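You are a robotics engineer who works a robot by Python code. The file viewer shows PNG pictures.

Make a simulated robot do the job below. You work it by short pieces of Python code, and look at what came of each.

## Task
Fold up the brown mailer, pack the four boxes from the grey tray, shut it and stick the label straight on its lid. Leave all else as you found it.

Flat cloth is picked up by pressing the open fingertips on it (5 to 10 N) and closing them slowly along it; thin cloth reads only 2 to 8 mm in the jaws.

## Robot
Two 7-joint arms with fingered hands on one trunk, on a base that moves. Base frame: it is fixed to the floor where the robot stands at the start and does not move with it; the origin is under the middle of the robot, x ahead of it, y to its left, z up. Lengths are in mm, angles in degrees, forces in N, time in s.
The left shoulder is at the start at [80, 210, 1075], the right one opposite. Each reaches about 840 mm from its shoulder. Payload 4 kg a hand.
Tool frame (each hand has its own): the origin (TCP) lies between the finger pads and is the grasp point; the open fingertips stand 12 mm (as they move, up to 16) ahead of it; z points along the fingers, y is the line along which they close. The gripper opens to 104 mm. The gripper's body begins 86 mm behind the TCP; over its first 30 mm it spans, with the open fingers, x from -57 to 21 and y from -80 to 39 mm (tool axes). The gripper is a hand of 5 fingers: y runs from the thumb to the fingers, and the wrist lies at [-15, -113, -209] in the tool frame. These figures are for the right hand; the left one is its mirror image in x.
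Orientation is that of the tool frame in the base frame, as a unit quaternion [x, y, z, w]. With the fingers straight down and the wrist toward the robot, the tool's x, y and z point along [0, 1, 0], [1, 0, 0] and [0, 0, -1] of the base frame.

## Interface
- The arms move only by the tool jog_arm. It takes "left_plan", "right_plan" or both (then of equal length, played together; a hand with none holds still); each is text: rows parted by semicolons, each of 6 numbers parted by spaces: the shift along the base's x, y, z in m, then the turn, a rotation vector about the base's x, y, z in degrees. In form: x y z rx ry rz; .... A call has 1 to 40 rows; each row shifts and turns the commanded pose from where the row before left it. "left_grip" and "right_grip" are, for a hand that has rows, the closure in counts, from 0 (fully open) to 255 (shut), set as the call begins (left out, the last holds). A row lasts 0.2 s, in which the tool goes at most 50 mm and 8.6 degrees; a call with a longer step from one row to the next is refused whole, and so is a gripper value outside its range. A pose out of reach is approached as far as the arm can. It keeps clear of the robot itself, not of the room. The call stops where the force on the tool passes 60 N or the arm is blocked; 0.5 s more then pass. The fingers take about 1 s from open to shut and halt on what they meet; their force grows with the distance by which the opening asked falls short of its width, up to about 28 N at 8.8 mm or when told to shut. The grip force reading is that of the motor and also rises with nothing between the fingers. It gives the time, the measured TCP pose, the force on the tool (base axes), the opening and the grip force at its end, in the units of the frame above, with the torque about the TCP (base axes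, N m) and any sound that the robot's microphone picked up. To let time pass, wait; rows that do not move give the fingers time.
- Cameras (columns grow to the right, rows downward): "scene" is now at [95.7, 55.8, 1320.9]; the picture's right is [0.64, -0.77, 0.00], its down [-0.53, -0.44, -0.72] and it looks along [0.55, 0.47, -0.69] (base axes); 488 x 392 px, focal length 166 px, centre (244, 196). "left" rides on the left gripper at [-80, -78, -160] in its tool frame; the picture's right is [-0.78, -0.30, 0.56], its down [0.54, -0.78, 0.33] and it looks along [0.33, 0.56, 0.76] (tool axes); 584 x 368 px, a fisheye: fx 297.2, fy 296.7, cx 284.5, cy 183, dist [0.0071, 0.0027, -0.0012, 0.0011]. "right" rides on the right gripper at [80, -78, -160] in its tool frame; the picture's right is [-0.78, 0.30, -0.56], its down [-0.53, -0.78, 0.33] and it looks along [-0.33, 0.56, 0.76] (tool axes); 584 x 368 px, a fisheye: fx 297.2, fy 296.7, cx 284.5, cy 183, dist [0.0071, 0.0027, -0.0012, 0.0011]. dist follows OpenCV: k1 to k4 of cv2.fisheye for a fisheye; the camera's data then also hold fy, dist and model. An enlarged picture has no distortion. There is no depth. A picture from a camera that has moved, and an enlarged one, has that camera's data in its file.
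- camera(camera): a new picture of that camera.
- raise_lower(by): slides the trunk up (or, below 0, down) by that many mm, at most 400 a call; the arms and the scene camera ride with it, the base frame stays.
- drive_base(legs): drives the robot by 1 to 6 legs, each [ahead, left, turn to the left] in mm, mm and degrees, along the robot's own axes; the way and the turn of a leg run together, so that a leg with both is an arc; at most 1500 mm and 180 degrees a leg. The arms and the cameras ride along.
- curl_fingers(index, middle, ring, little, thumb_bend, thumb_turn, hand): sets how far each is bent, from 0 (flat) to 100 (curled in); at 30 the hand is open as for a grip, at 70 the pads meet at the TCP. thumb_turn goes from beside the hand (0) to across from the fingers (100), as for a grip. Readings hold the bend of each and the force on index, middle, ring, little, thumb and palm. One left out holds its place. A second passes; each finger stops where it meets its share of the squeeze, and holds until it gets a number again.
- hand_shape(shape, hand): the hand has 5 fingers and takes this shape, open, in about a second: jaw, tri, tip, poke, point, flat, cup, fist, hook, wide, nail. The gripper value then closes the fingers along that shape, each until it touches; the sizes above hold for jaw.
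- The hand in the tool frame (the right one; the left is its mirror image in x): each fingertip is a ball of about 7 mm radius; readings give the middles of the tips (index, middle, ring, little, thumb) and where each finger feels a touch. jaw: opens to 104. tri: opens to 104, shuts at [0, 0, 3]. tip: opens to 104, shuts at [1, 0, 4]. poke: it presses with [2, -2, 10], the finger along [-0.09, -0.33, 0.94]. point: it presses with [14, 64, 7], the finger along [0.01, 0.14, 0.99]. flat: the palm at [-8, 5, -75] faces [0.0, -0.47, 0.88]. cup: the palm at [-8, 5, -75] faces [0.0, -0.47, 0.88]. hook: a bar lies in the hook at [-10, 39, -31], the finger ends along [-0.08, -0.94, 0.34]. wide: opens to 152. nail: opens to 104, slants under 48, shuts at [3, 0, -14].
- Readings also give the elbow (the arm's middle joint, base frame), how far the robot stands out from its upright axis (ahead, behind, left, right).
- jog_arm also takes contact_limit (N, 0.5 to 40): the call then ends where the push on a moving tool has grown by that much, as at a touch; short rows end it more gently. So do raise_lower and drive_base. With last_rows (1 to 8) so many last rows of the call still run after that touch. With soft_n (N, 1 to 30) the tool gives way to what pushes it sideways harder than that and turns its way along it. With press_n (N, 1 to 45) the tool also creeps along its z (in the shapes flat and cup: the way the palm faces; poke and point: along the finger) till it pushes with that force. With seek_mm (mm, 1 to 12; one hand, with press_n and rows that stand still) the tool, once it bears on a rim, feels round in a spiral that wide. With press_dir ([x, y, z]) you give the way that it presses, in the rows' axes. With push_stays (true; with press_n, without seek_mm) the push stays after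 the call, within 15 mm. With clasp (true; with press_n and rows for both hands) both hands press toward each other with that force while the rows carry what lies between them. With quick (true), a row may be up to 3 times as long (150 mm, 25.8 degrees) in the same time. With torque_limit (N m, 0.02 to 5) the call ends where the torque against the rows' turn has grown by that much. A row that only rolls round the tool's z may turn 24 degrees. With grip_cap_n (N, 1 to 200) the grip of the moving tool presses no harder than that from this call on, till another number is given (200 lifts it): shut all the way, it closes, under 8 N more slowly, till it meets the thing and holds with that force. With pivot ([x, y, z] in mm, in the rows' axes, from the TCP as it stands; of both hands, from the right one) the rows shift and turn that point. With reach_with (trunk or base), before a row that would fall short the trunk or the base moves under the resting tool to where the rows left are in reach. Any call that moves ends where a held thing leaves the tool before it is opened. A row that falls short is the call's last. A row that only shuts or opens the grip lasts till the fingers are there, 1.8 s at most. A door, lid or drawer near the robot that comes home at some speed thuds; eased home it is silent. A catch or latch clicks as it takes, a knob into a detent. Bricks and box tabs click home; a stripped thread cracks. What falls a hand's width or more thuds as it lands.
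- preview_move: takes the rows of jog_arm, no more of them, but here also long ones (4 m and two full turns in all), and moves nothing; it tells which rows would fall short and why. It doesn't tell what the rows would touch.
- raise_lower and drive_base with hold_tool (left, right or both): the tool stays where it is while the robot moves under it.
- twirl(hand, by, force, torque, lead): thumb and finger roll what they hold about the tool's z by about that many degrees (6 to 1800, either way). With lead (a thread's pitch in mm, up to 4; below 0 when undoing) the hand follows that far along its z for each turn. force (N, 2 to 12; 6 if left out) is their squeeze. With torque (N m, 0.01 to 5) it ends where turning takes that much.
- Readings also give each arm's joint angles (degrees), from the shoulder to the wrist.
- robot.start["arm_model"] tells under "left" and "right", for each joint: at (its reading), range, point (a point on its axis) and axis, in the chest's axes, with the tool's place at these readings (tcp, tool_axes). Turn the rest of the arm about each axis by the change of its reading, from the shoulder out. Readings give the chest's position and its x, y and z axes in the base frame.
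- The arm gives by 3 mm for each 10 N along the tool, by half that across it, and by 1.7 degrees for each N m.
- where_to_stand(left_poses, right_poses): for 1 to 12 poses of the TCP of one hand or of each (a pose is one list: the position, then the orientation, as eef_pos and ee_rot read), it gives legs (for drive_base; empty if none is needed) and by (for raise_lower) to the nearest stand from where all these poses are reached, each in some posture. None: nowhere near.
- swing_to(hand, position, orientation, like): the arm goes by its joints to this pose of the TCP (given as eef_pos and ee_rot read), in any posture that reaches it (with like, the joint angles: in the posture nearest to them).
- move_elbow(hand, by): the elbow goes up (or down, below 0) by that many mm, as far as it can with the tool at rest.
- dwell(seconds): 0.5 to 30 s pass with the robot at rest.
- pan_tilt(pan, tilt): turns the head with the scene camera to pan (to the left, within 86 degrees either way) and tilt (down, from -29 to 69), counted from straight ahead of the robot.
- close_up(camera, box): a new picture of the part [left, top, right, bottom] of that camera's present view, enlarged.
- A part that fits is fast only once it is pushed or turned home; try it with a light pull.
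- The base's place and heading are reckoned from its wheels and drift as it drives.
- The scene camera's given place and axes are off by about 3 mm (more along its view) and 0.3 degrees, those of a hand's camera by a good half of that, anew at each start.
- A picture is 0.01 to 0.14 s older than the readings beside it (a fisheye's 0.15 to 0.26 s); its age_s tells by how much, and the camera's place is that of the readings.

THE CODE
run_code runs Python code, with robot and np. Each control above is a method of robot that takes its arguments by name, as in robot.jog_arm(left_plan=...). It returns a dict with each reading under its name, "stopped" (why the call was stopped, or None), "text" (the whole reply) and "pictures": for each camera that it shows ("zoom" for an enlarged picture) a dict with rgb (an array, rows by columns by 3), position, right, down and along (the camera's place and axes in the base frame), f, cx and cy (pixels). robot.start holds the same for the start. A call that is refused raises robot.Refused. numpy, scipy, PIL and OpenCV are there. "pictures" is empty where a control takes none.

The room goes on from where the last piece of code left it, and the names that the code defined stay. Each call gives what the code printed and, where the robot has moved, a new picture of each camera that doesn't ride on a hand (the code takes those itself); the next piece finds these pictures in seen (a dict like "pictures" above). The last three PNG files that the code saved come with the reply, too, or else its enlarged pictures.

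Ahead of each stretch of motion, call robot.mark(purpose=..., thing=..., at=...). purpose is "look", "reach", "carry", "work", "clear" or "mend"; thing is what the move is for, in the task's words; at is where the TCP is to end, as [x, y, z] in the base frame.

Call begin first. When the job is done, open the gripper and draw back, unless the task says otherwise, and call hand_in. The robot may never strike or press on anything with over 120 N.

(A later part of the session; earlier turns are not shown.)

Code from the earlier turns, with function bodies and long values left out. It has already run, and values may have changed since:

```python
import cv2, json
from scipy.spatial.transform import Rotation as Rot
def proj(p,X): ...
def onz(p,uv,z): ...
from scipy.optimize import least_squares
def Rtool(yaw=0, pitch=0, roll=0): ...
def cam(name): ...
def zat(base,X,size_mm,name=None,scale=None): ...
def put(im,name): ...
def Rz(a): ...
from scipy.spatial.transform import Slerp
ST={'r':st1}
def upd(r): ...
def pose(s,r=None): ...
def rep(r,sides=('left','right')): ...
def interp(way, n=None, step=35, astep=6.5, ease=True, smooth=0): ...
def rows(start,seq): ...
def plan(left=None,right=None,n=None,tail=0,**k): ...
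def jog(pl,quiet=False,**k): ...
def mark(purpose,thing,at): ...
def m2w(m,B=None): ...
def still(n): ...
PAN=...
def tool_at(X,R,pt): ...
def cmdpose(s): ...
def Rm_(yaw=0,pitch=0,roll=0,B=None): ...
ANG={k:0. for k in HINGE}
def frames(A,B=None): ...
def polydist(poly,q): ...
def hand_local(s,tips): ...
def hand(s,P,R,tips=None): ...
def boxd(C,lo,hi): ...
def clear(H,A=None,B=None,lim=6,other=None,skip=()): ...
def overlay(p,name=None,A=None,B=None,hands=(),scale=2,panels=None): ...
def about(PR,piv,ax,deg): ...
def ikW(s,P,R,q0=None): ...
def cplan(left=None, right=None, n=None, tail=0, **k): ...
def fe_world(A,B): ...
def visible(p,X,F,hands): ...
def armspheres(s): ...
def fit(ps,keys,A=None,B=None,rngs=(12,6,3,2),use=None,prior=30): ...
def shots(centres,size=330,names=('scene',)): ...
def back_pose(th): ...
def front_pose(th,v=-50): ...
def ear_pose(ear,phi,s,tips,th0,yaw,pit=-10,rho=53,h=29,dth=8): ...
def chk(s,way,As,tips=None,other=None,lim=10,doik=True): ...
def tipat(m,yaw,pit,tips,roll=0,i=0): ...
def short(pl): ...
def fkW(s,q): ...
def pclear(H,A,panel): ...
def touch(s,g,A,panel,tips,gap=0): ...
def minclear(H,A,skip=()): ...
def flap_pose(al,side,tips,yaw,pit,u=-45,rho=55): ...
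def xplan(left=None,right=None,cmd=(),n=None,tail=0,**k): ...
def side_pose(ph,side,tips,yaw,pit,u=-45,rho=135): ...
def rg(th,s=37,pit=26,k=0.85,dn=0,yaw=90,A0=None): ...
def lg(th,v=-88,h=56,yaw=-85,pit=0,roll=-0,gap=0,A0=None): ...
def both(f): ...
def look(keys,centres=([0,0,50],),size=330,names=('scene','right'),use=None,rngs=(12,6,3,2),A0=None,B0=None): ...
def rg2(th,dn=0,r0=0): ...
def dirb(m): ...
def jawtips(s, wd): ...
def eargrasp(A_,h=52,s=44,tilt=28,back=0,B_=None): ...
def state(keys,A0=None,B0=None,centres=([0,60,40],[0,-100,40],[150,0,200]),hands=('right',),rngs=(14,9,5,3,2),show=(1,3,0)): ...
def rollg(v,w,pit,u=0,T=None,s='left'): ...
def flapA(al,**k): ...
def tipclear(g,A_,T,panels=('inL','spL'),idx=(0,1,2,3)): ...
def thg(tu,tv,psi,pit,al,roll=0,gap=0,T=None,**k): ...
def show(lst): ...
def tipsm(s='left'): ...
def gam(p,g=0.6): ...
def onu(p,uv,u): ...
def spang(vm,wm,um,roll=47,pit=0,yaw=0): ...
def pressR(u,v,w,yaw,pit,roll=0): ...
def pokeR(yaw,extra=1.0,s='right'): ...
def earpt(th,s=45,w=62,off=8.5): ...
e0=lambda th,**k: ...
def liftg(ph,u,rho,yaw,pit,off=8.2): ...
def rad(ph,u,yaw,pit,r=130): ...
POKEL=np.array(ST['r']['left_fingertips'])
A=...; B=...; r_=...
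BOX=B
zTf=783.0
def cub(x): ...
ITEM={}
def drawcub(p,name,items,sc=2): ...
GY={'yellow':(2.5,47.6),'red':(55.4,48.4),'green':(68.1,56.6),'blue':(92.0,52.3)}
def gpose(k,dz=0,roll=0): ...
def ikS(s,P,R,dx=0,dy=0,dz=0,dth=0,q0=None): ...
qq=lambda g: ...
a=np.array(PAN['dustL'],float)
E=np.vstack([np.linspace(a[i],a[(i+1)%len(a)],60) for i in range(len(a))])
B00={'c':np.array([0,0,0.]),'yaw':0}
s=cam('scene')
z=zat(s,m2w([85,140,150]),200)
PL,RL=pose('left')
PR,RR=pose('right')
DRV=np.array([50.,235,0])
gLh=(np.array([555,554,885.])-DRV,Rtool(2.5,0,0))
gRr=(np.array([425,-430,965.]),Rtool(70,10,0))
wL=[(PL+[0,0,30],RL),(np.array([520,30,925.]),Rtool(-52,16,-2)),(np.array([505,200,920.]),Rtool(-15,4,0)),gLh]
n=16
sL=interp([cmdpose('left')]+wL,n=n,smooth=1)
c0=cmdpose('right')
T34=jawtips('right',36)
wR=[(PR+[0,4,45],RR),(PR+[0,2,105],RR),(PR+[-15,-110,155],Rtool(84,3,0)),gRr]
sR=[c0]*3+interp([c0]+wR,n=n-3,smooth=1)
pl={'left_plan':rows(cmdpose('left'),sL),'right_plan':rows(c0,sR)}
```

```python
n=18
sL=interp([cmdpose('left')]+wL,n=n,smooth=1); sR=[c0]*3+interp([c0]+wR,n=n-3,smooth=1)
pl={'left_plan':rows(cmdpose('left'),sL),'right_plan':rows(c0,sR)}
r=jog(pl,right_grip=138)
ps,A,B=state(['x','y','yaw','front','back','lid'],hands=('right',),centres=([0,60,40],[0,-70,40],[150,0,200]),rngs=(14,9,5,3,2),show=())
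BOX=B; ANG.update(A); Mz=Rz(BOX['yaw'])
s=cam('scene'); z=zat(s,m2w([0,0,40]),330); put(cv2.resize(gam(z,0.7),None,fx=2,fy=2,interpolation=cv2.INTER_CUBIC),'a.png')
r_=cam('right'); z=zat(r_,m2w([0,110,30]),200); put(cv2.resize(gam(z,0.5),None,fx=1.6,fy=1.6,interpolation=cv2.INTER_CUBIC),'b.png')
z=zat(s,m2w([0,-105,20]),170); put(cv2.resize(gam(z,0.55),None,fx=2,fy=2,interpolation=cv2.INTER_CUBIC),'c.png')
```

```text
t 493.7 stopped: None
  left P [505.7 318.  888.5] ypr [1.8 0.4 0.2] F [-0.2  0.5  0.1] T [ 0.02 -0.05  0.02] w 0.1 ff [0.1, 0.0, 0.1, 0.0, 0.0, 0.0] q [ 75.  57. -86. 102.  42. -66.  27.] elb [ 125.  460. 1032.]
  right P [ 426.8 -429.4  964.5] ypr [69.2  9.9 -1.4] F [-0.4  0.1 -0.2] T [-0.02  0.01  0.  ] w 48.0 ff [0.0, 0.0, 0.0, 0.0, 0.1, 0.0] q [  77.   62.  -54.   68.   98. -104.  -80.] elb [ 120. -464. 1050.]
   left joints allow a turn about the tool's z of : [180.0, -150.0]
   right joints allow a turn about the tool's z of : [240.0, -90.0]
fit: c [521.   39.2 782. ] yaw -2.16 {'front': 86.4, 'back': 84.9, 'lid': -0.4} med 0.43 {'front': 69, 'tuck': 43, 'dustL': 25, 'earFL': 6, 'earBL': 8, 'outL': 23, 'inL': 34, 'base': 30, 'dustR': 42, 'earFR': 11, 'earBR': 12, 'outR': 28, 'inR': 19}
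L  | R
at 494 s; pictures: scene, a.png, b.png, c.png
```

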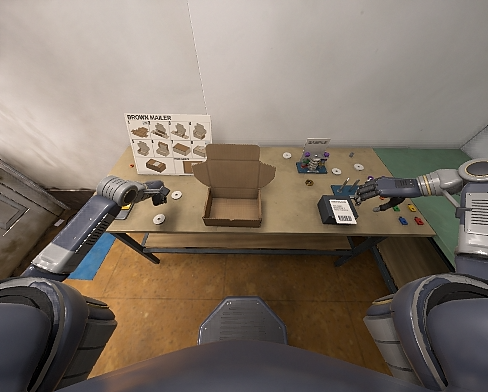

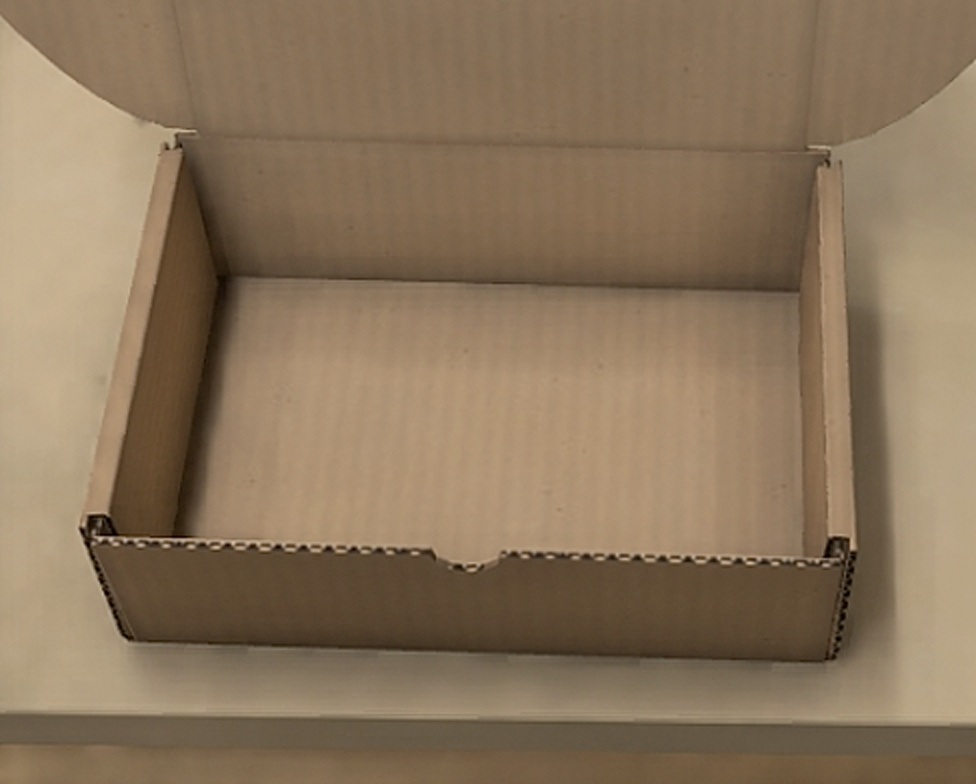

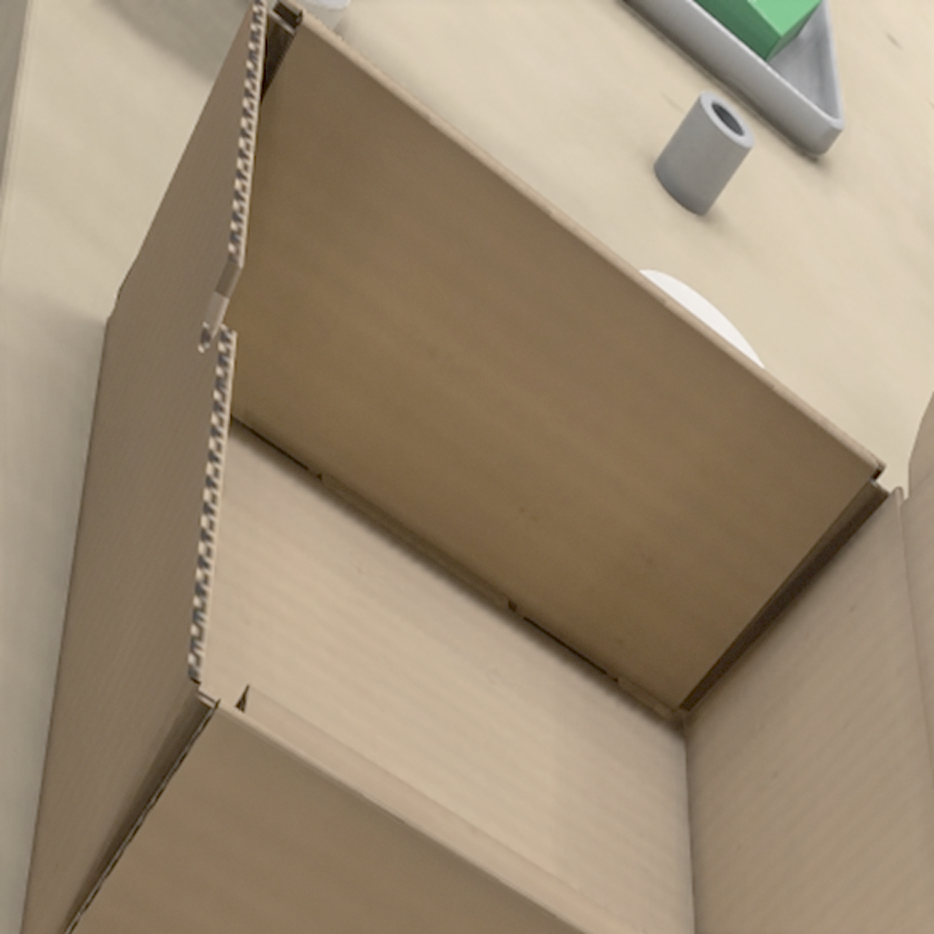

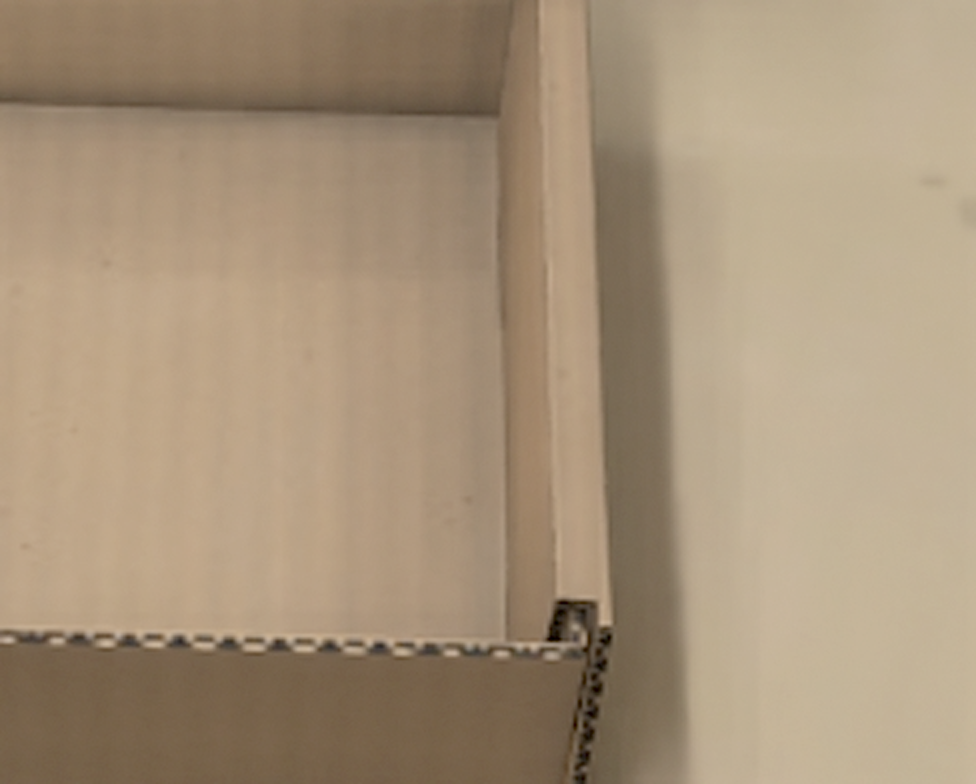

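```python
mark('reach','yellow box in the grey tray',[555,554,885])
r=upd(robot.hand_shape(shape='tri',hand='left')); print(r['left_fingertips'])
r=upd(robot.drive_base(legs=[[50,235,0]])); rep(r); print(r['robot x, y, heading'],r['left_fingertips'])
s=cam('scene'); zS=zat(s,[600,610,795],300); drawcub(zS,'a.png',ITEM.values())
l=cam('left'); drawcub(l,'b.png',ITEM.values())
```

```text
[[-7.8, 56.9, 2.5], [8.3, 53.6, 4.9], [24.9, -7.2, -54.9], [37.2, -8.8, -62.1], [-0.1, -58.4, 2.3]]
t 496.8 stopped: None
  left P [554.5 553.8 886.7] ypr [1.9 0.5 0. ] F [ 1.  -0.4  1.1] T [-0.01  0.   -0.01] w 101.9 ff [0.1, 0.1, 0.1, 0.0, 0.0, 0.0] q [ 75.  57. -86. 102.  42. -66.  27.] elb [ 172.  693. 1035.]
  right P [ 478.4 -193.3  966.3] ypr [69.5  9.9 -1.5] F [-0.  -0.3 -0.3] T [-0.01  0.04  0.04] w 48.0 ff [0.0, 0.0, 0.0, 0.0, 0.1, 0.1] q [  78.   62.  -54.   69.   98. -104.  -80.] elb [ 170. -233. 1047.]
[-3.0, 490.3, 25.7] [[-9.6, 58.5, 3.5], [7.6, 58.5, 3.3], [24.9, -7.2, -54.9], [36.1, -9.2, -61.9], [-0.2, -58.3, 1.8]]
at 497 s; pictures: scene, a.png, b.png
```

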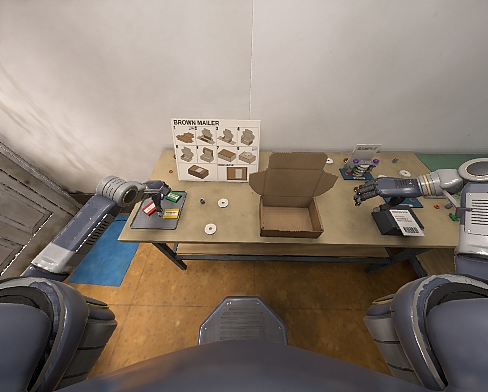

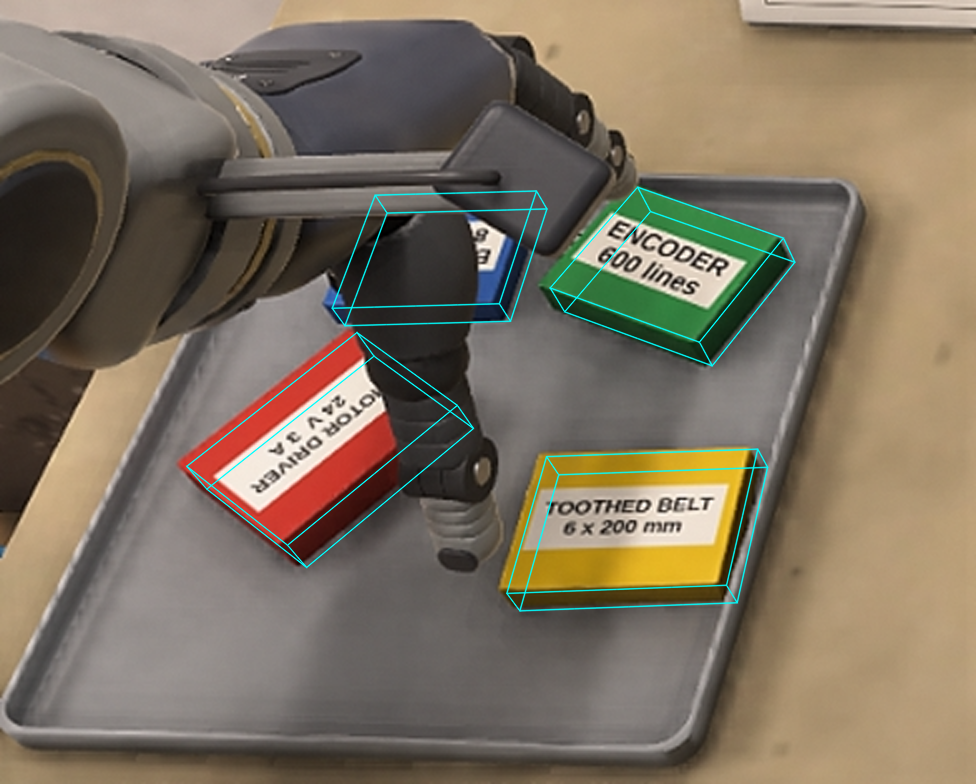

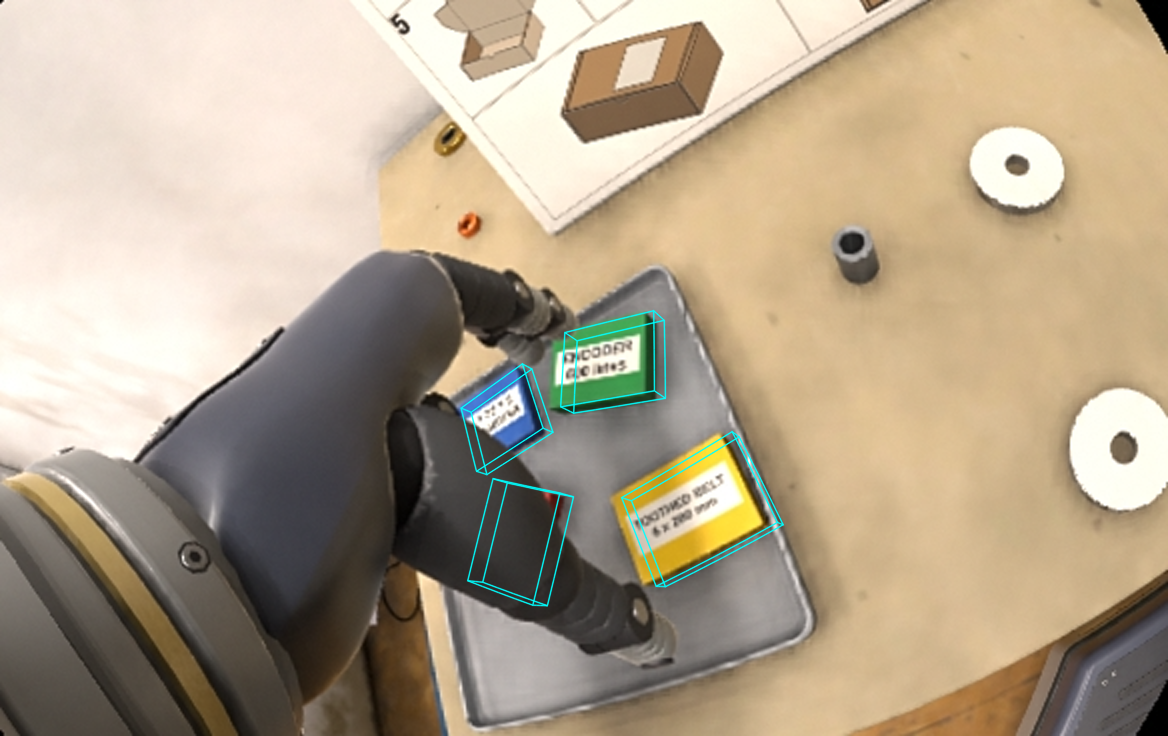

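```python
from scipy.spatial import ConvexHull
HUE={'yellow':(18,35),'green':(55,85),'blue':(100,125),'red':(170,8)}
def cmask(p,k):
    h=cv2.cvtColor(cv2.GaussianBlur(p['rgb'],(0,0),0.8),cv2.COLOR_RGB2HSV).astype(float); lo,hi=HUE[k]
    m=((h[...,0]>=lo)&(h[...,0]<=hi)) if lo<hi else ((h[...,0]>=lo)|(h[...,0]<=hi))
    return (m&(h[...,1]>{'yellow':140,'green':85,'blue':95,'red':110}[k])&(h[...,2]>18)).astype(np.float32)
def sil(p,x,zf):
    T,Bm=cub(x); V=np.vstack([T,Bm])+[0,0,zf-zTf]; uv=proj(p,V); hv=ConvexHull(uv).vertices
    return [(hv[i],hv[(i+1)%len(hv)]) for i in range(len(hv))]
def fititem(ps,k,x0,zf=None,free=(0,1,2),rngs=(9,5,2.5),verbose=True):
    zf=zTf if zf is None else zf; x=np.r_[x0,zf]; M=[cmask(p,k) for p in ps]; free=list(free)
    def verts(x): T,Bm=cub(x[:6]); return np.vstack([T,Bm])+[0,0,x[6]-zTf]
    for rg in rngs:
        O=[]
        for p,m in zip(ps,M):
            V=verts(x); cen=proj(p,V).mean(0); sc=p['f']/np.linalg.norm(V.mean(0)-p['position'])
            for a,b in sil(p,x[:6],x[6]):
                L=np.linalg.norm(V[a]-V[b])
                for t in np.linspace(0.12,0.88,max(2,int(L/5))):
                    X=V[a]*(1-t)+V[b]*t; u=proj(p,X); d=proj(p,X+(V[b]-V[a])*0.01)-u; nv=np.array([d[1],-d[0]])/np.linalg.norm(d)
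                    if nv@(u-cen)<0: nv=-nv
                    ts=np.linspace(-rg*sc,rg*sc,81); G=(u+ts[:,None]*nv-.5).astype(np.float32)
                    pr=cv2.remap(m,G[None,:,0],G[None,:,1],cv2.INTER_LINEAR,borderMode=cv2.BORDER_CONSTANT)[0]
                    if pr[-1]>0.5 or pr.max()<0.5: continue
                    j=np.where(pr>0.5)[0].max(); O.append((p,a,b,t,u+ts[j]*nv,nv,sc))
        def f(y):
            xx=x.copy(); xx[free]=y; V=verts(xx)
            return np.array([(proj(p,V[a]*(1-t)+V[b]*t)-u)@nv/sc for p,a,b,t,u,nv,sc in O]+list((y-x[free])/30))
        so=least_squares(f,x[free],loss='cauchy',f_scale=max(0.5,rg/5)); x[free]=so.x
    if verbose: print(k,np.round(x,1),'n',len(O),'med %.2f'%np.median(np.abs(so.fun)))
    return x
for k in ITEM:
    c=[ITEM[k][0],ITEM[k][1],790]; zl_=zat(l,c,130); zs_=zat(s,c,150)
    if k in('yellow','green'):
        fititem([zl_],k,ITEM[k]); fititem([zs_],k,ITEM[k]); x=fititem([zl_,zs_],k,ITEM[k],free=(0,1,2,3,4,5,6))
        if k=='yellow': zy=zl_; xy=x
drawcub(zy,'a.png',[xy[:6]],1.6)
ps,A,B=state(['x','y','yaw','front','back','lid'],hands=('right',),centres=([0,60,40],[0,-70,40],[150,0,200]),rngs=(14,9,5,3,2),show=())
```

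```text
green [651.4 572.6 -22.1  44.7  56.6  12.7 783. ] n 41 med 0.27
green [650.3 570.2 -22.6  44.7  56.6  12.7 783. ] n 42 med 0.30
green [658.  576.3 -22.5  45.9  59.   14.1 772.8] n 85 med 0.24
yellow [558.  560.    1.9  47.6  63.2  10.1 783. ] n 46 med 0.12
yellow [556.3 557.2   1.8  47.6  63.2  10.1 783. ] n 46 med 0.15
yellow [560.  561.    2.   49.   63.4   8.2 777.9] n 92 med 0.13
fit: c [524.  44. 782.] yaw -2.32 {'front': 85.5, 'back': 86.1, 'lid': -1.4} med 0.40 {'front': 76, 'tuck': 68, 'dustL': 39, 'earFL': 9, 'earBL': 8, 'outL': 30, 'inL': 25, 'base': 31, 'dustR': 18, 'earFR': 16, 'earBR': 8, 'outR': 19, 'inR': 34}
L  | R
at 497 s; pictures: a.png
```

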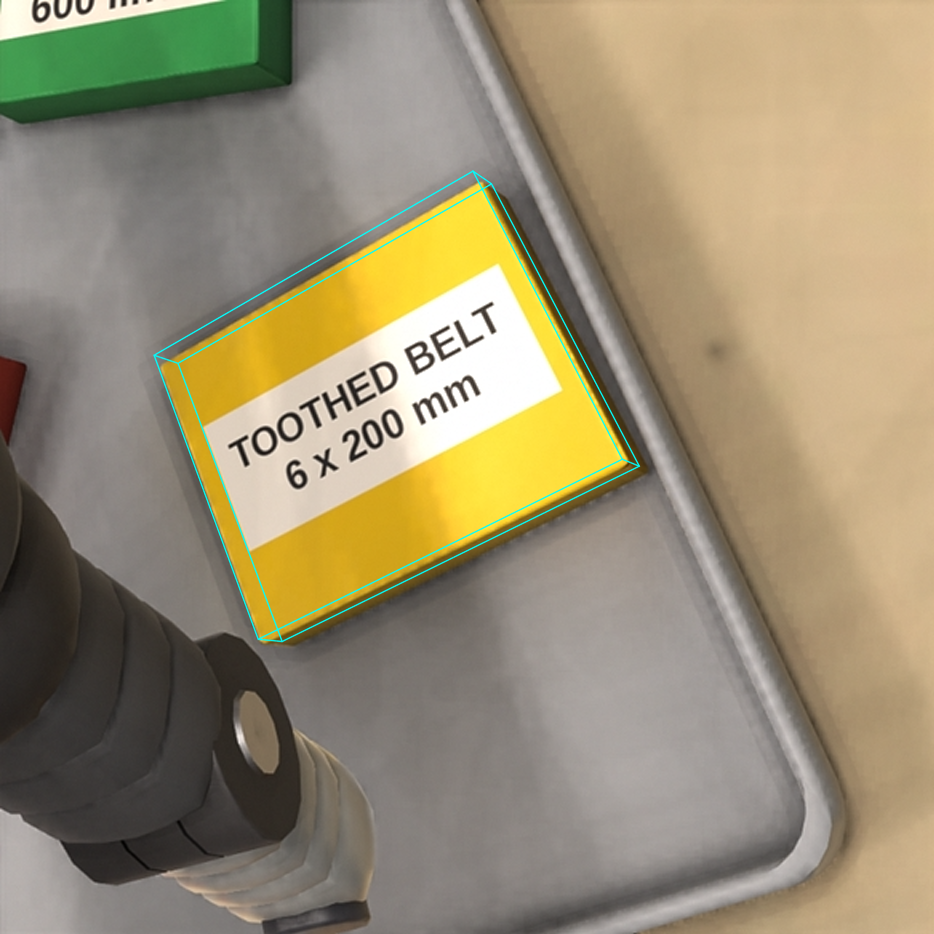

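```python
BOX=B; ANG.update(A); Mz=Rz(BOX['yaw'])
dr=np.array([2.2,5.0])
for k in ITEM: ITEM[k][:2]+=dr
ITEM['yellow'][:3]=[558,560,1.9]
gv=lambda o: int(round(255*(1-o/104)))
g=(np.array([558,560,798.]),Rtool(1.9,0,0))
mark('reach','yellow box in the grey tray',g[0])
pl,sq=plan(left=[(g[0]+[0,0,40],g[1]),g],step=30,smooth=1)
r=jog(pl,left_grip=gv(62)); print(r['left_fingertips'])
r=jog({'left_plan':still(3)},press_n=3,press_dir=[0,0,-1]); P,R=pose('left'); print([np.round(P+R@np.array(t),1).tolist() for t in r['left_fingertips']])
l=cam('left'); z=zat(l,[558,560,790],110,'a.png')
```

```text
t 498.2 stopped: None
  left P [559.1 559.9 796.4] ypr [ 2.1 -0.1  0.2] F [-0.4  0.5  0.4] T [ 0.02 -0.05  0.01] w 57.1 ff [0.0, 0.0, 0.0, 0.1, 0.0, 0.1] q [ 77.  48. -93.  92.  35. -54.  23.] elb [158. 672. 999.]
   left joints allow a turn about the tool's z of : [170.0, -170.0]
[[-7.6, 34.9, 4.4], [7.7, 36.0, 3.9], [24.7, -6.5, -55.8], [35.7, -7.6, -62.1], [-0.3, -35.1, 4.4]]
t 499.0 stopped: None
  left P [558.6 559.7 795.9] ypr [2.  0.3 0.2] F [0.9 0.9 3.2] T [ 0.07 -0.03 -0.01] w 62.9 ff [0.0, 2.5, 0.1, 0.1, 1.2, 0.0] q [ 77.  48. -93.  92.  34. -54.  23.] elb [156. 670. 998.]
   left_mean force : [0.12, 0.05, 1.58]
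   left_touch : [None, [10.8, 38.0, 12.1], None, None, [-3.2, -44.4, 11.7]]
   right_mean force : [0.19, 0.23, -0.04]
   left joints allow a turn about the tool's z of : [170.0, -170.0]
[[597.1, 552.9, 792.6], [595.9, 570.5, 791.8], [549.6, 583.7, 850.5], [549.4, 595.8, 857.6], [519.6, 558.5, 792.6]]
at 499 s; pictures: scene, a.png
```

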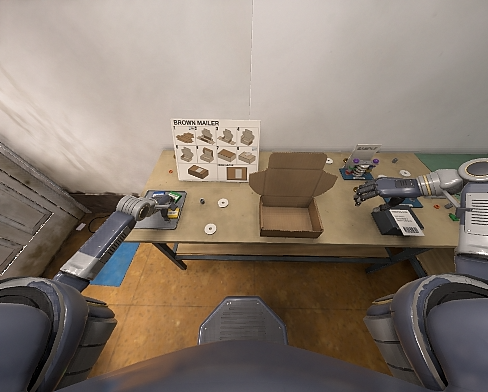

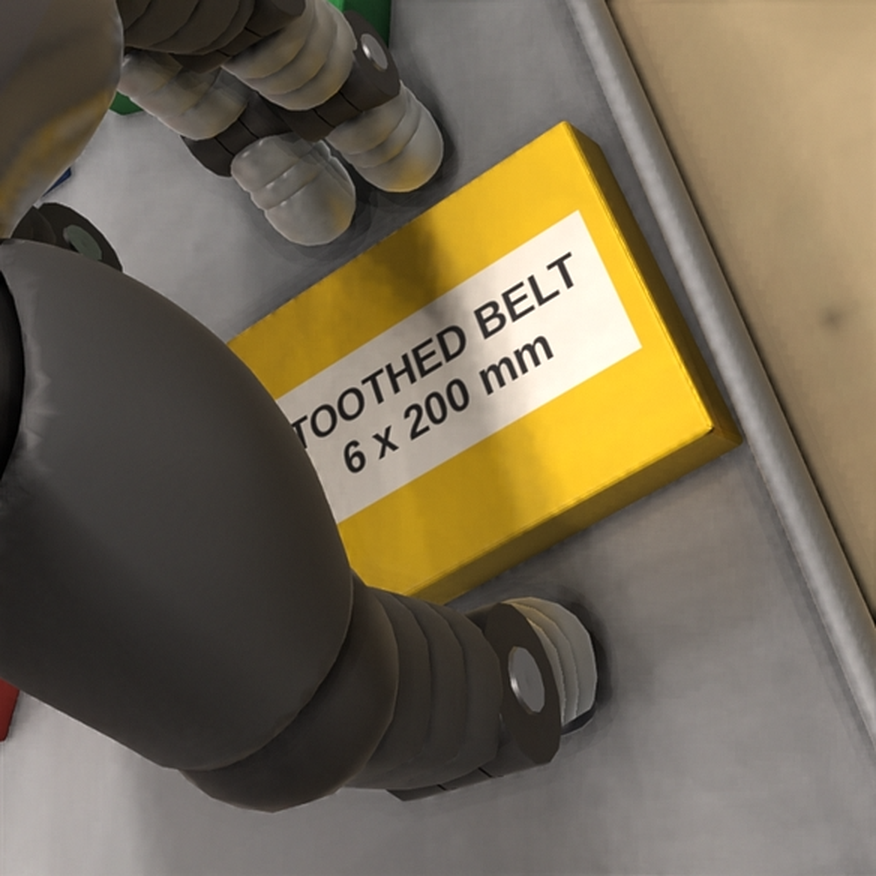

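```python
r=jog({'left_plan':still(4)},left_grip=255,grip_cap_n=10,press_n=3,press_dir=[0,0,-1]); P,R=pose('left'); print([None if t is None else np.round(P+R@np.array(t),1).tolist() for t in r['left_touch']],r['left_grip_force'])
mark('carry','yellow box',m2w([5,42,15]))
Pc,Rc=cmdpose('left')
pl,sq=cplan(left=[(P+[0,0,45],R)],n=4)
r=jog(pl); print(r['left_grip_force'])
l=cam('left'); z=zat(l,pose('left')[0],110,'a.png')
```

```text
t 500.3 stopped: None
  left P [558.4 559.7 795.8] ypr [ 2.1 -0.   0.3] F [ 0.5 -1.2  1.6] T [-0.01 -0.03  0.01] w 43.5 ff [2.9, 1.1, 0.0, 0.0, 2.6, 0.1] q [ 77.  48. -93.  92.  34. -54.  23.] elb [156. 670. 998.]
   left_mean force : [0.29, 0.0, 2.63]
   left_touch : [[-6.9, 22.6, 8.0], [8.3, 20.1, 3.8], None, None, [-0.1, -28.1, 3.0]]
   right_mean force : [0.02, 0.12, -0.06]
   left joints allow a turn about the tool's z of : [170.0, -170.0]
[[581.2, 553.7, 787.8], [578.1, 568.7, 792.0], None, None, [530.3, 558.6, 792.8]] 9.9
t 501.5 stopped: None
  left P [557.6 561.3 840.4] ypr [ 1.5 -0.   0.7] F [-0.7 -0.1  0.5] T [ 0.   -0.02  0.04] w 41.8 ff [5.4, 4.1, 0.1, 0.0, 9.5, 0.0] q [ 76.  52. -89.  97.  38. -60.  23.] elb [ 162.  681. 1014.]
   left_touch : [[-9.0, 19.5, 4.3], [7.9, 19.7, 3.3], None, None, [0.3, -27.9, 3.4]]
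   left joints allow a turn about the tool's z of : [170.0, -90.0]
10.0
at 502 s; pictures: scene, a.png
```

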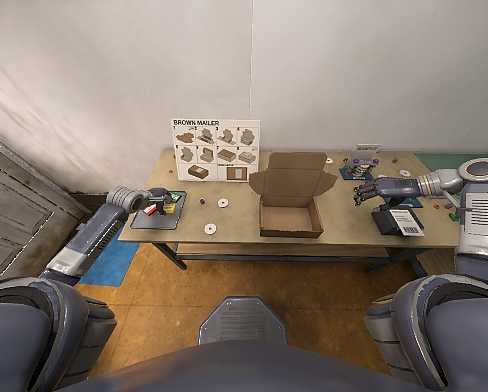

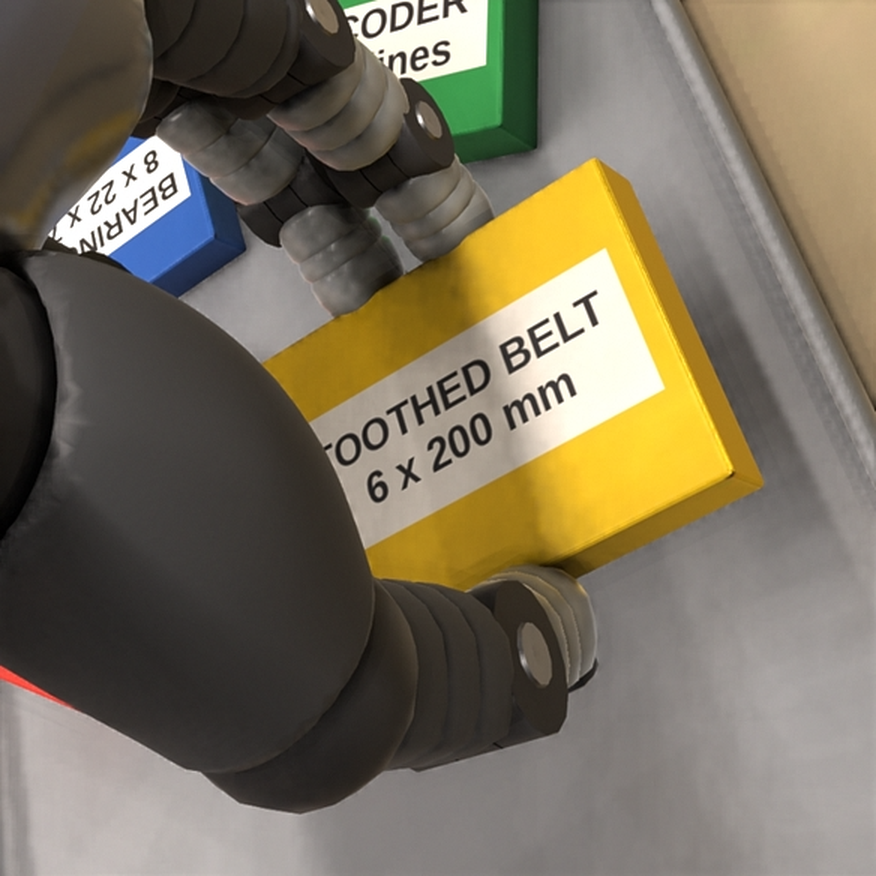

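```python
def carry(u,v,zb,yoff=0,zhi=893,via=None,first=None):
    P,R=pose('left'); Rn=Rm_(0,0,0); tgt=m2w([u-yoff,v,0]); tgt[2]=zb+13.0
    w=([] if first is None else first)+[(np.array([P[0]*0.8+tgt[0]*0.2,P[1]-70,zhi-8]),Slerp([0,1],Rot.from_matrix([R,Rn]))(0.3).as_matrix()),(np.array([tgt[0],max(tgt[1]+90,190),zhi]),Rn),(np.array([tgt[0],tgt[1]+12,zhi-18]),Rn),(tgt+[0,0,35],Rn),(tgt,Rn)]
    pl,sq=cplan(left=w,smooth=1,step=38,astep=7,tail=1)
    T=np.array(ST['r']['left_fingertips']); HR=hand('right',*pose('right')); bad=[]
    for i,g in enumerate(sq['left']):
        c=clear(hand('left',*g,tips=T),other=HR,lim=10,skip=('base',))
        if c: bad.append((i,np.round(g[0]).tolist(),c))
    return pl,sq,bad
pl,sq,bad=carry(0,-46,782,yoff=-4); print(bad); print([np.round(g[0]).tolist() for g in sq['left']]); s_=short(pl); print(s_)
if 'every row' in s_ and all('table' in b[2] and len(b[2])<25 for b in bad):
    mark('carry','yellow box',sq['left'][-1][0])
    r=jog(pl)
    l=cam('left'); z=zat(l,pose('left')[0],200,'a.png')
```

```text
[(21, [526.0, -2.0, 799.0], 'table:thumb_tip 7;'), (22, [526.0, -2.0, 795.0], 'table:thumb_tip 3;'), (23, [526.0, -2.0, 795.0], 'table:thumb_tip 3;')]
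[[558.0, 556.0, 843.0], [557.0, 547.0, 851.0], [555.0, 532.0, 865.0], [553.0, 509.0, 880.0], [550.0, 479.0, 886.0], [547.0, 447.0, 888.0], [543.0, 412.0, 889.0], [539.0, 377.0, 890.0], [535.0, 342.0, 891.0], [532.0, 306.0, 892.0], [529.0, 269.0, 893.0], [527.0, 233.0, 893.0], [526.0, 198.0, 893.0], [526.0, 161.0, 893.0], [526.0, 119.0, 891.0], [526.0, 78.0, 888.0], [526.0, 42.0, 884.0], [526.0, 16.0, 878.0], [526.0, 3.0, 860.0], [526.0, -2.0, 829.0], [526.0, -2.0, 810.0], [526.0, -2.0, 799.0], [526.0, -2.0, 795.0], [526.0, -2.0, 795.0]]
every row is in reach
t 506.5 stopped: None
  left P [523.9  -2.9 795.4] ypr [-3.1 -0.1  0.8] F [-0.1  0.5  1.6] T [-0.02 -0.05  0.02] w 41.6 ff [6.3, 4.0, 0.1, 0.0, 9.4, 0.1] q [-36.  61. -71.  42.  20. -72.  81.] elb [ 354.  309. 1047.]
   left_touch : [[-8.8, 20.6, 4.5], [7.6, 20.4, 3.0], None, None, [-0.2, -27.9, 4.1]]
   left joints allow a turn about the tool's z of : [100.0, -30.0]
at 507 s; pictures: scene, a.png
```

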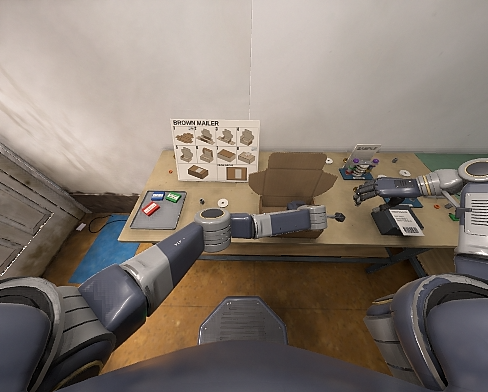

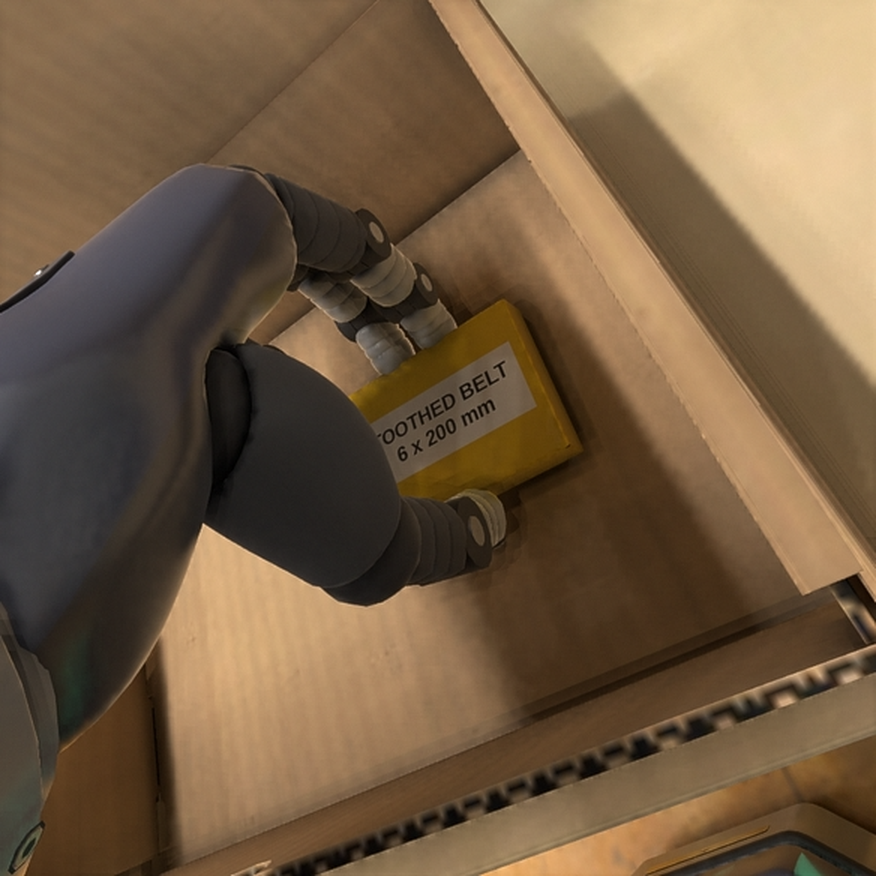

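```python
def toitem(k,zh=838,yaw=None):
    P,R=pose('left'); x=ITEM[k]; Rn=Rtool(GY[k][0] if yaw is None else yaw,0,0); sl=Slerp([0,1],Rot.from_matrix([R,Rn]))
    w=[(P+[0,0,30],R),(np.array([P[0],P[1]+8,878]),R),(np.array([P[0],max(P[1]+110,175),897]),sl(0.08).as_matrix()),(np.array([0.3*P[0]+0.7*x[0],x[1]-130,885]),sl(0.8).as_matrix()),(np.array([x[0],x[1],zh]),Rn)]
    c0=cmdpose('left'); seq=[c0]+interp([c0]+w,smooth=1,step=40,astep=7)
    T=np.array(ST['r']['left_fingertips']); T[:2,1]=40; T[4,1]=-40; bad=[]
    for i,g in enumerate(seq):
        c=clear(hand('left',*g,tips=T),lim=10,skip=('base',))
        if c and not ('table' in c and len(c)<25): bad.append((i,np.round(g[0]).tolist(),c))
    return {'left_plan':rows(c0,seq)},seq,bad
pl,seq,bad=toitem('red'); print(bad,len(seq)); s_=short(pl); print(s_)
if 'every row' in s_ and not bad:
    mark('reach','red box in the grey tray',seq[-1][0])
    r=jog(pl,left_grip=gv(60))
    l=cam('left'); s=cam('scene'); x=ITEM['red']; zl_=zat(l,[x[0],x[1],790],150); x=fititem([zl_],'red',ITEM['red']); ITEM['red']=x[:6]; drawcub(zl_,'a.png',[ITEM['red']],1.6)
    z=zat(s,m2w([0,0,30]),300,'b.png')
```

```text
[(0, [526.0, -2.0, 795.0], 'back:middle 10; table:index_tip 3;')] 26
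every row is in reach
at 507 s; pictures: scene
```

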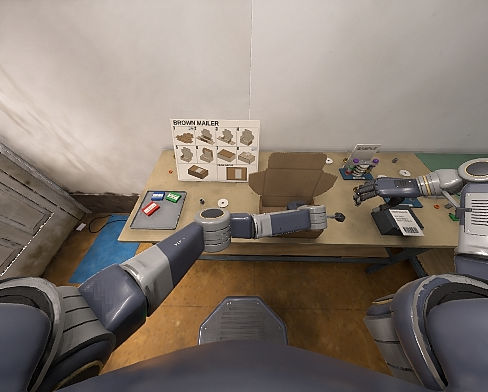

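```python
mark('reach','red box in the grey tray',seq[-1][0])
r=jog(pl,left_grip=gv(60))
l=cam('left'); s=cam('scene'); x=ITEM['red']; zl_=zat(l,[x[0],x[1],790],150); x=fititem([zl_],'red',ITEM['red']); ITEM['red']=x[:6]; drawcub(zl_,'a.png',[ITEM['red']],1.6)
z=zat(s,m2w([0,0,30]),300,'b.png')
```

```text
t 512.9 stopped: None
  left P [584.7 660.6 837.7] ypr [54.7  0.1  0.2] F [-0.4 -0.4  0.5] T [-0.    0.01  0.  ] w 59.9 ff [0.0, 0.1, 0.1, 0.0, 0.1, 0.0] q [ 62.  50. -75.  82.  14. -82.  68.] elb [ 220.  656. 1004.]
   left joints allow a turn about the tool's z of : [140.0, -100.0]
red [585.1 661.9 -34.7  60.5  48.4  12.7 783. ] n 40 med 0.31
at 513 s; pictures: scene, a.png, b.png
```

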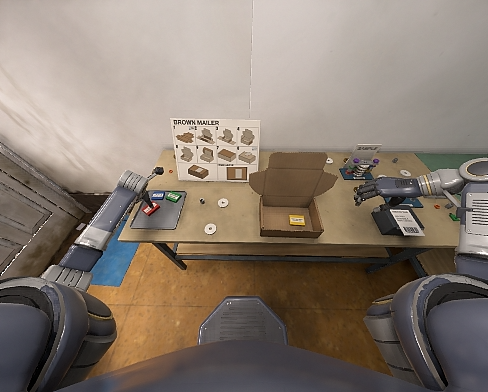

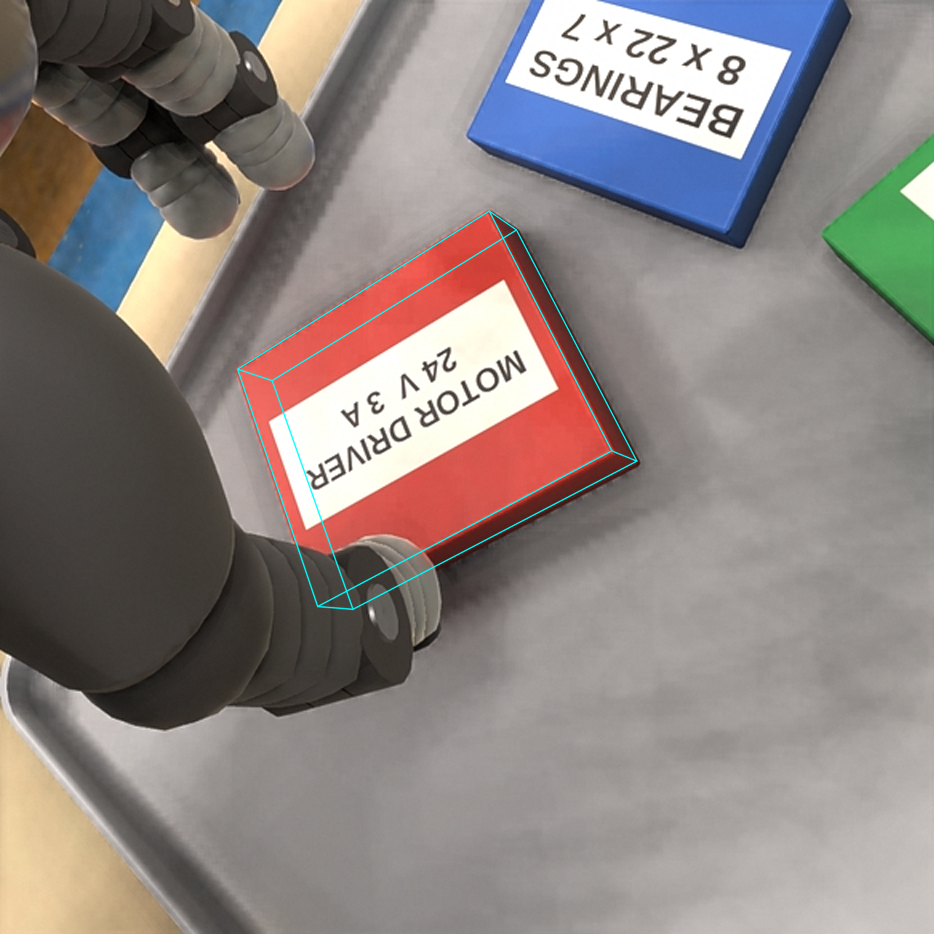

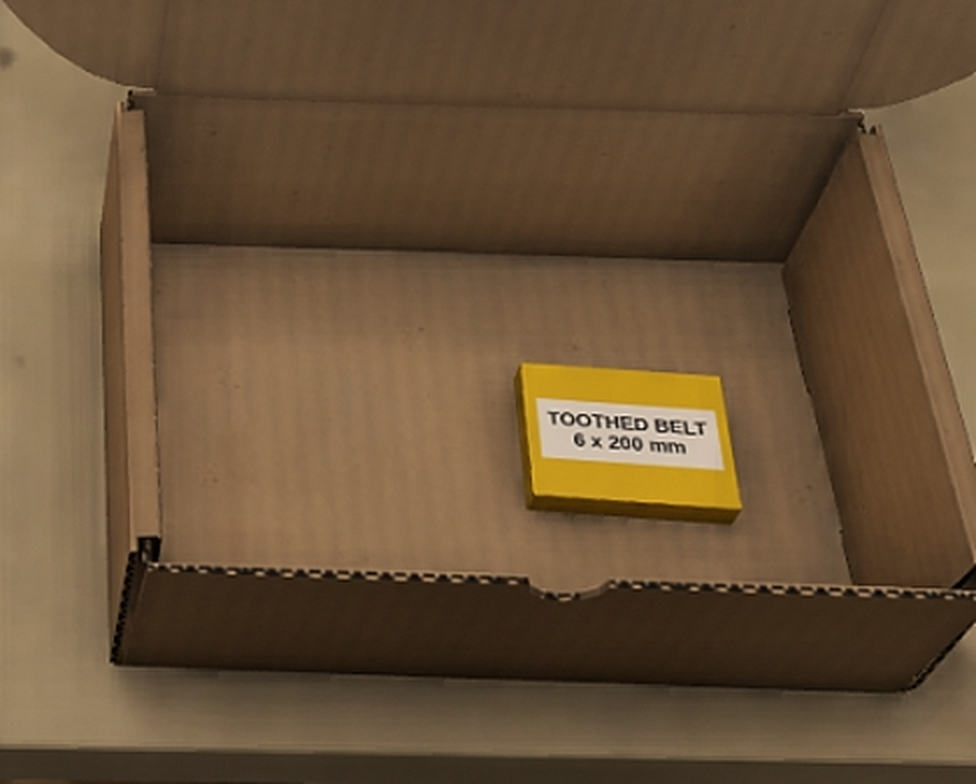

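```python
print([np.round(onz(zl_,np.array(p)/1.6,783.5),1).tolist() for p in [(235,335),(290,230),(400,45)]])
for k in ('blue','green'):
    z_=zat(l,[ITEM[k][0],ITEM[k][1],790],130); ITEM[k]=fititem([z_],k,ITEM[k])[:6]
def pick(k,yaw,off=(0,0),z=796.0):
    x=ITEM[k]; R=Rtool(yaw,0,0); P=np.array([x[0],x[1],z])+R@[off[0],off[1],0]
    mark('reach',k+' box in the grey tray',P)
    pl,sq=cplan(left=[(P+[0,0,18],R),(P,R)],step=14,smooth=1,tail=1)
    r=jog(pl)
    if r['stopped'] or np.array(r['left_contact_force'])[2]>9: return False
    r=jog({'left_plan':still(5)},left_grip=255,grip_cap_n=10,press_n=3,press_dir=[0,0,-1]); return True
def lift(k):
    P,R=pose('left'); mark('carry',k+' box',m2w([0,0,20]))
    pl,sq=cplan(left=[(P+[0,0,40],R)],n=4); r=jog(pl)
    l=cam('left'); zat(l,pose('left')[0],110,'a.png'); t=r.get('left_touch')
    return t
ok=pick('red',55.3,off=(-2,-2))
if ok: t=lift('red')
```

```text
[[578.0, 712.8, 783.5], [603.6, 712.6, 783.5], [650.1, 709.1, 783.5]]
blue [659.1 652.2   0.5  46.3  52.3   9.4 783. ] n 42 med 0.50
green [651.  573.6 -22.1  44.7  56.6  12.7 783. ] n 34 med 0.34
t 514.5 stopped: None
  left P [584.8 659.5 797.5] ypr [54.7 -0.3  0.8] F [-0.4 -1.   0. ] T [0.04 0.01 0.01] w 59.9 ff [0.0, 0.1, 0.1, 0.1, 0.0, 0.0] q [ 61.  47. -76.  77.  11. -77.  69.] elb [215. 644. 986.]
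   left joints allow a turn about the tool's z of : [140.0, -90.0]
t 516.9 stopped: None
  left P [585.  659.4 797.2] ypr [54.7 -0.2  0.8] F [-0.4 -0.4  2.6] T [-0.02 -0.04  0.01] w 44.4 ff [5.2, 4.6, 0.0, 0.1, 10.1, 0.0] q [ 61.  47. -76.  77.  11. -77.  69.] elb [218. 642. 990.]
   left_mean force : [-0.25, -0.45, 3.43]
   left_touch : [[-8.5, 23.1, 3.9], [8.6, 24.4, 2.8], None, None, [-0.6, -25.8, 2.4]]
   right_mean force : [0.09, -0.09, -0.11]
   left joints allow a turn about the tool's z of : [140.0, -90.0]
t 518.1 stopped: None
  left P [585.5 657.9 838.8] ypr [54.7 -0.6  1.1] F [-0.2  0.1 -1.2] T [ 0.01 -0.    0.  ] w 44.1 ff [4.9, 4.6, 0.0, 0.0, 9.6, 0.1] q [ 60.  50. -73.  81.  14. -84.  66.] elb [ 225.  650. 1000.]
   left_touch : [[-8.5, 24.4, 4.7], [8.3, 23.4, 4.0], None, None, [0.0, -25.5, 3.3]]
   left joints allow a turn about the tool's z of : [140.0, -100.0]
at 518 s; pictures: scene, a.png
```

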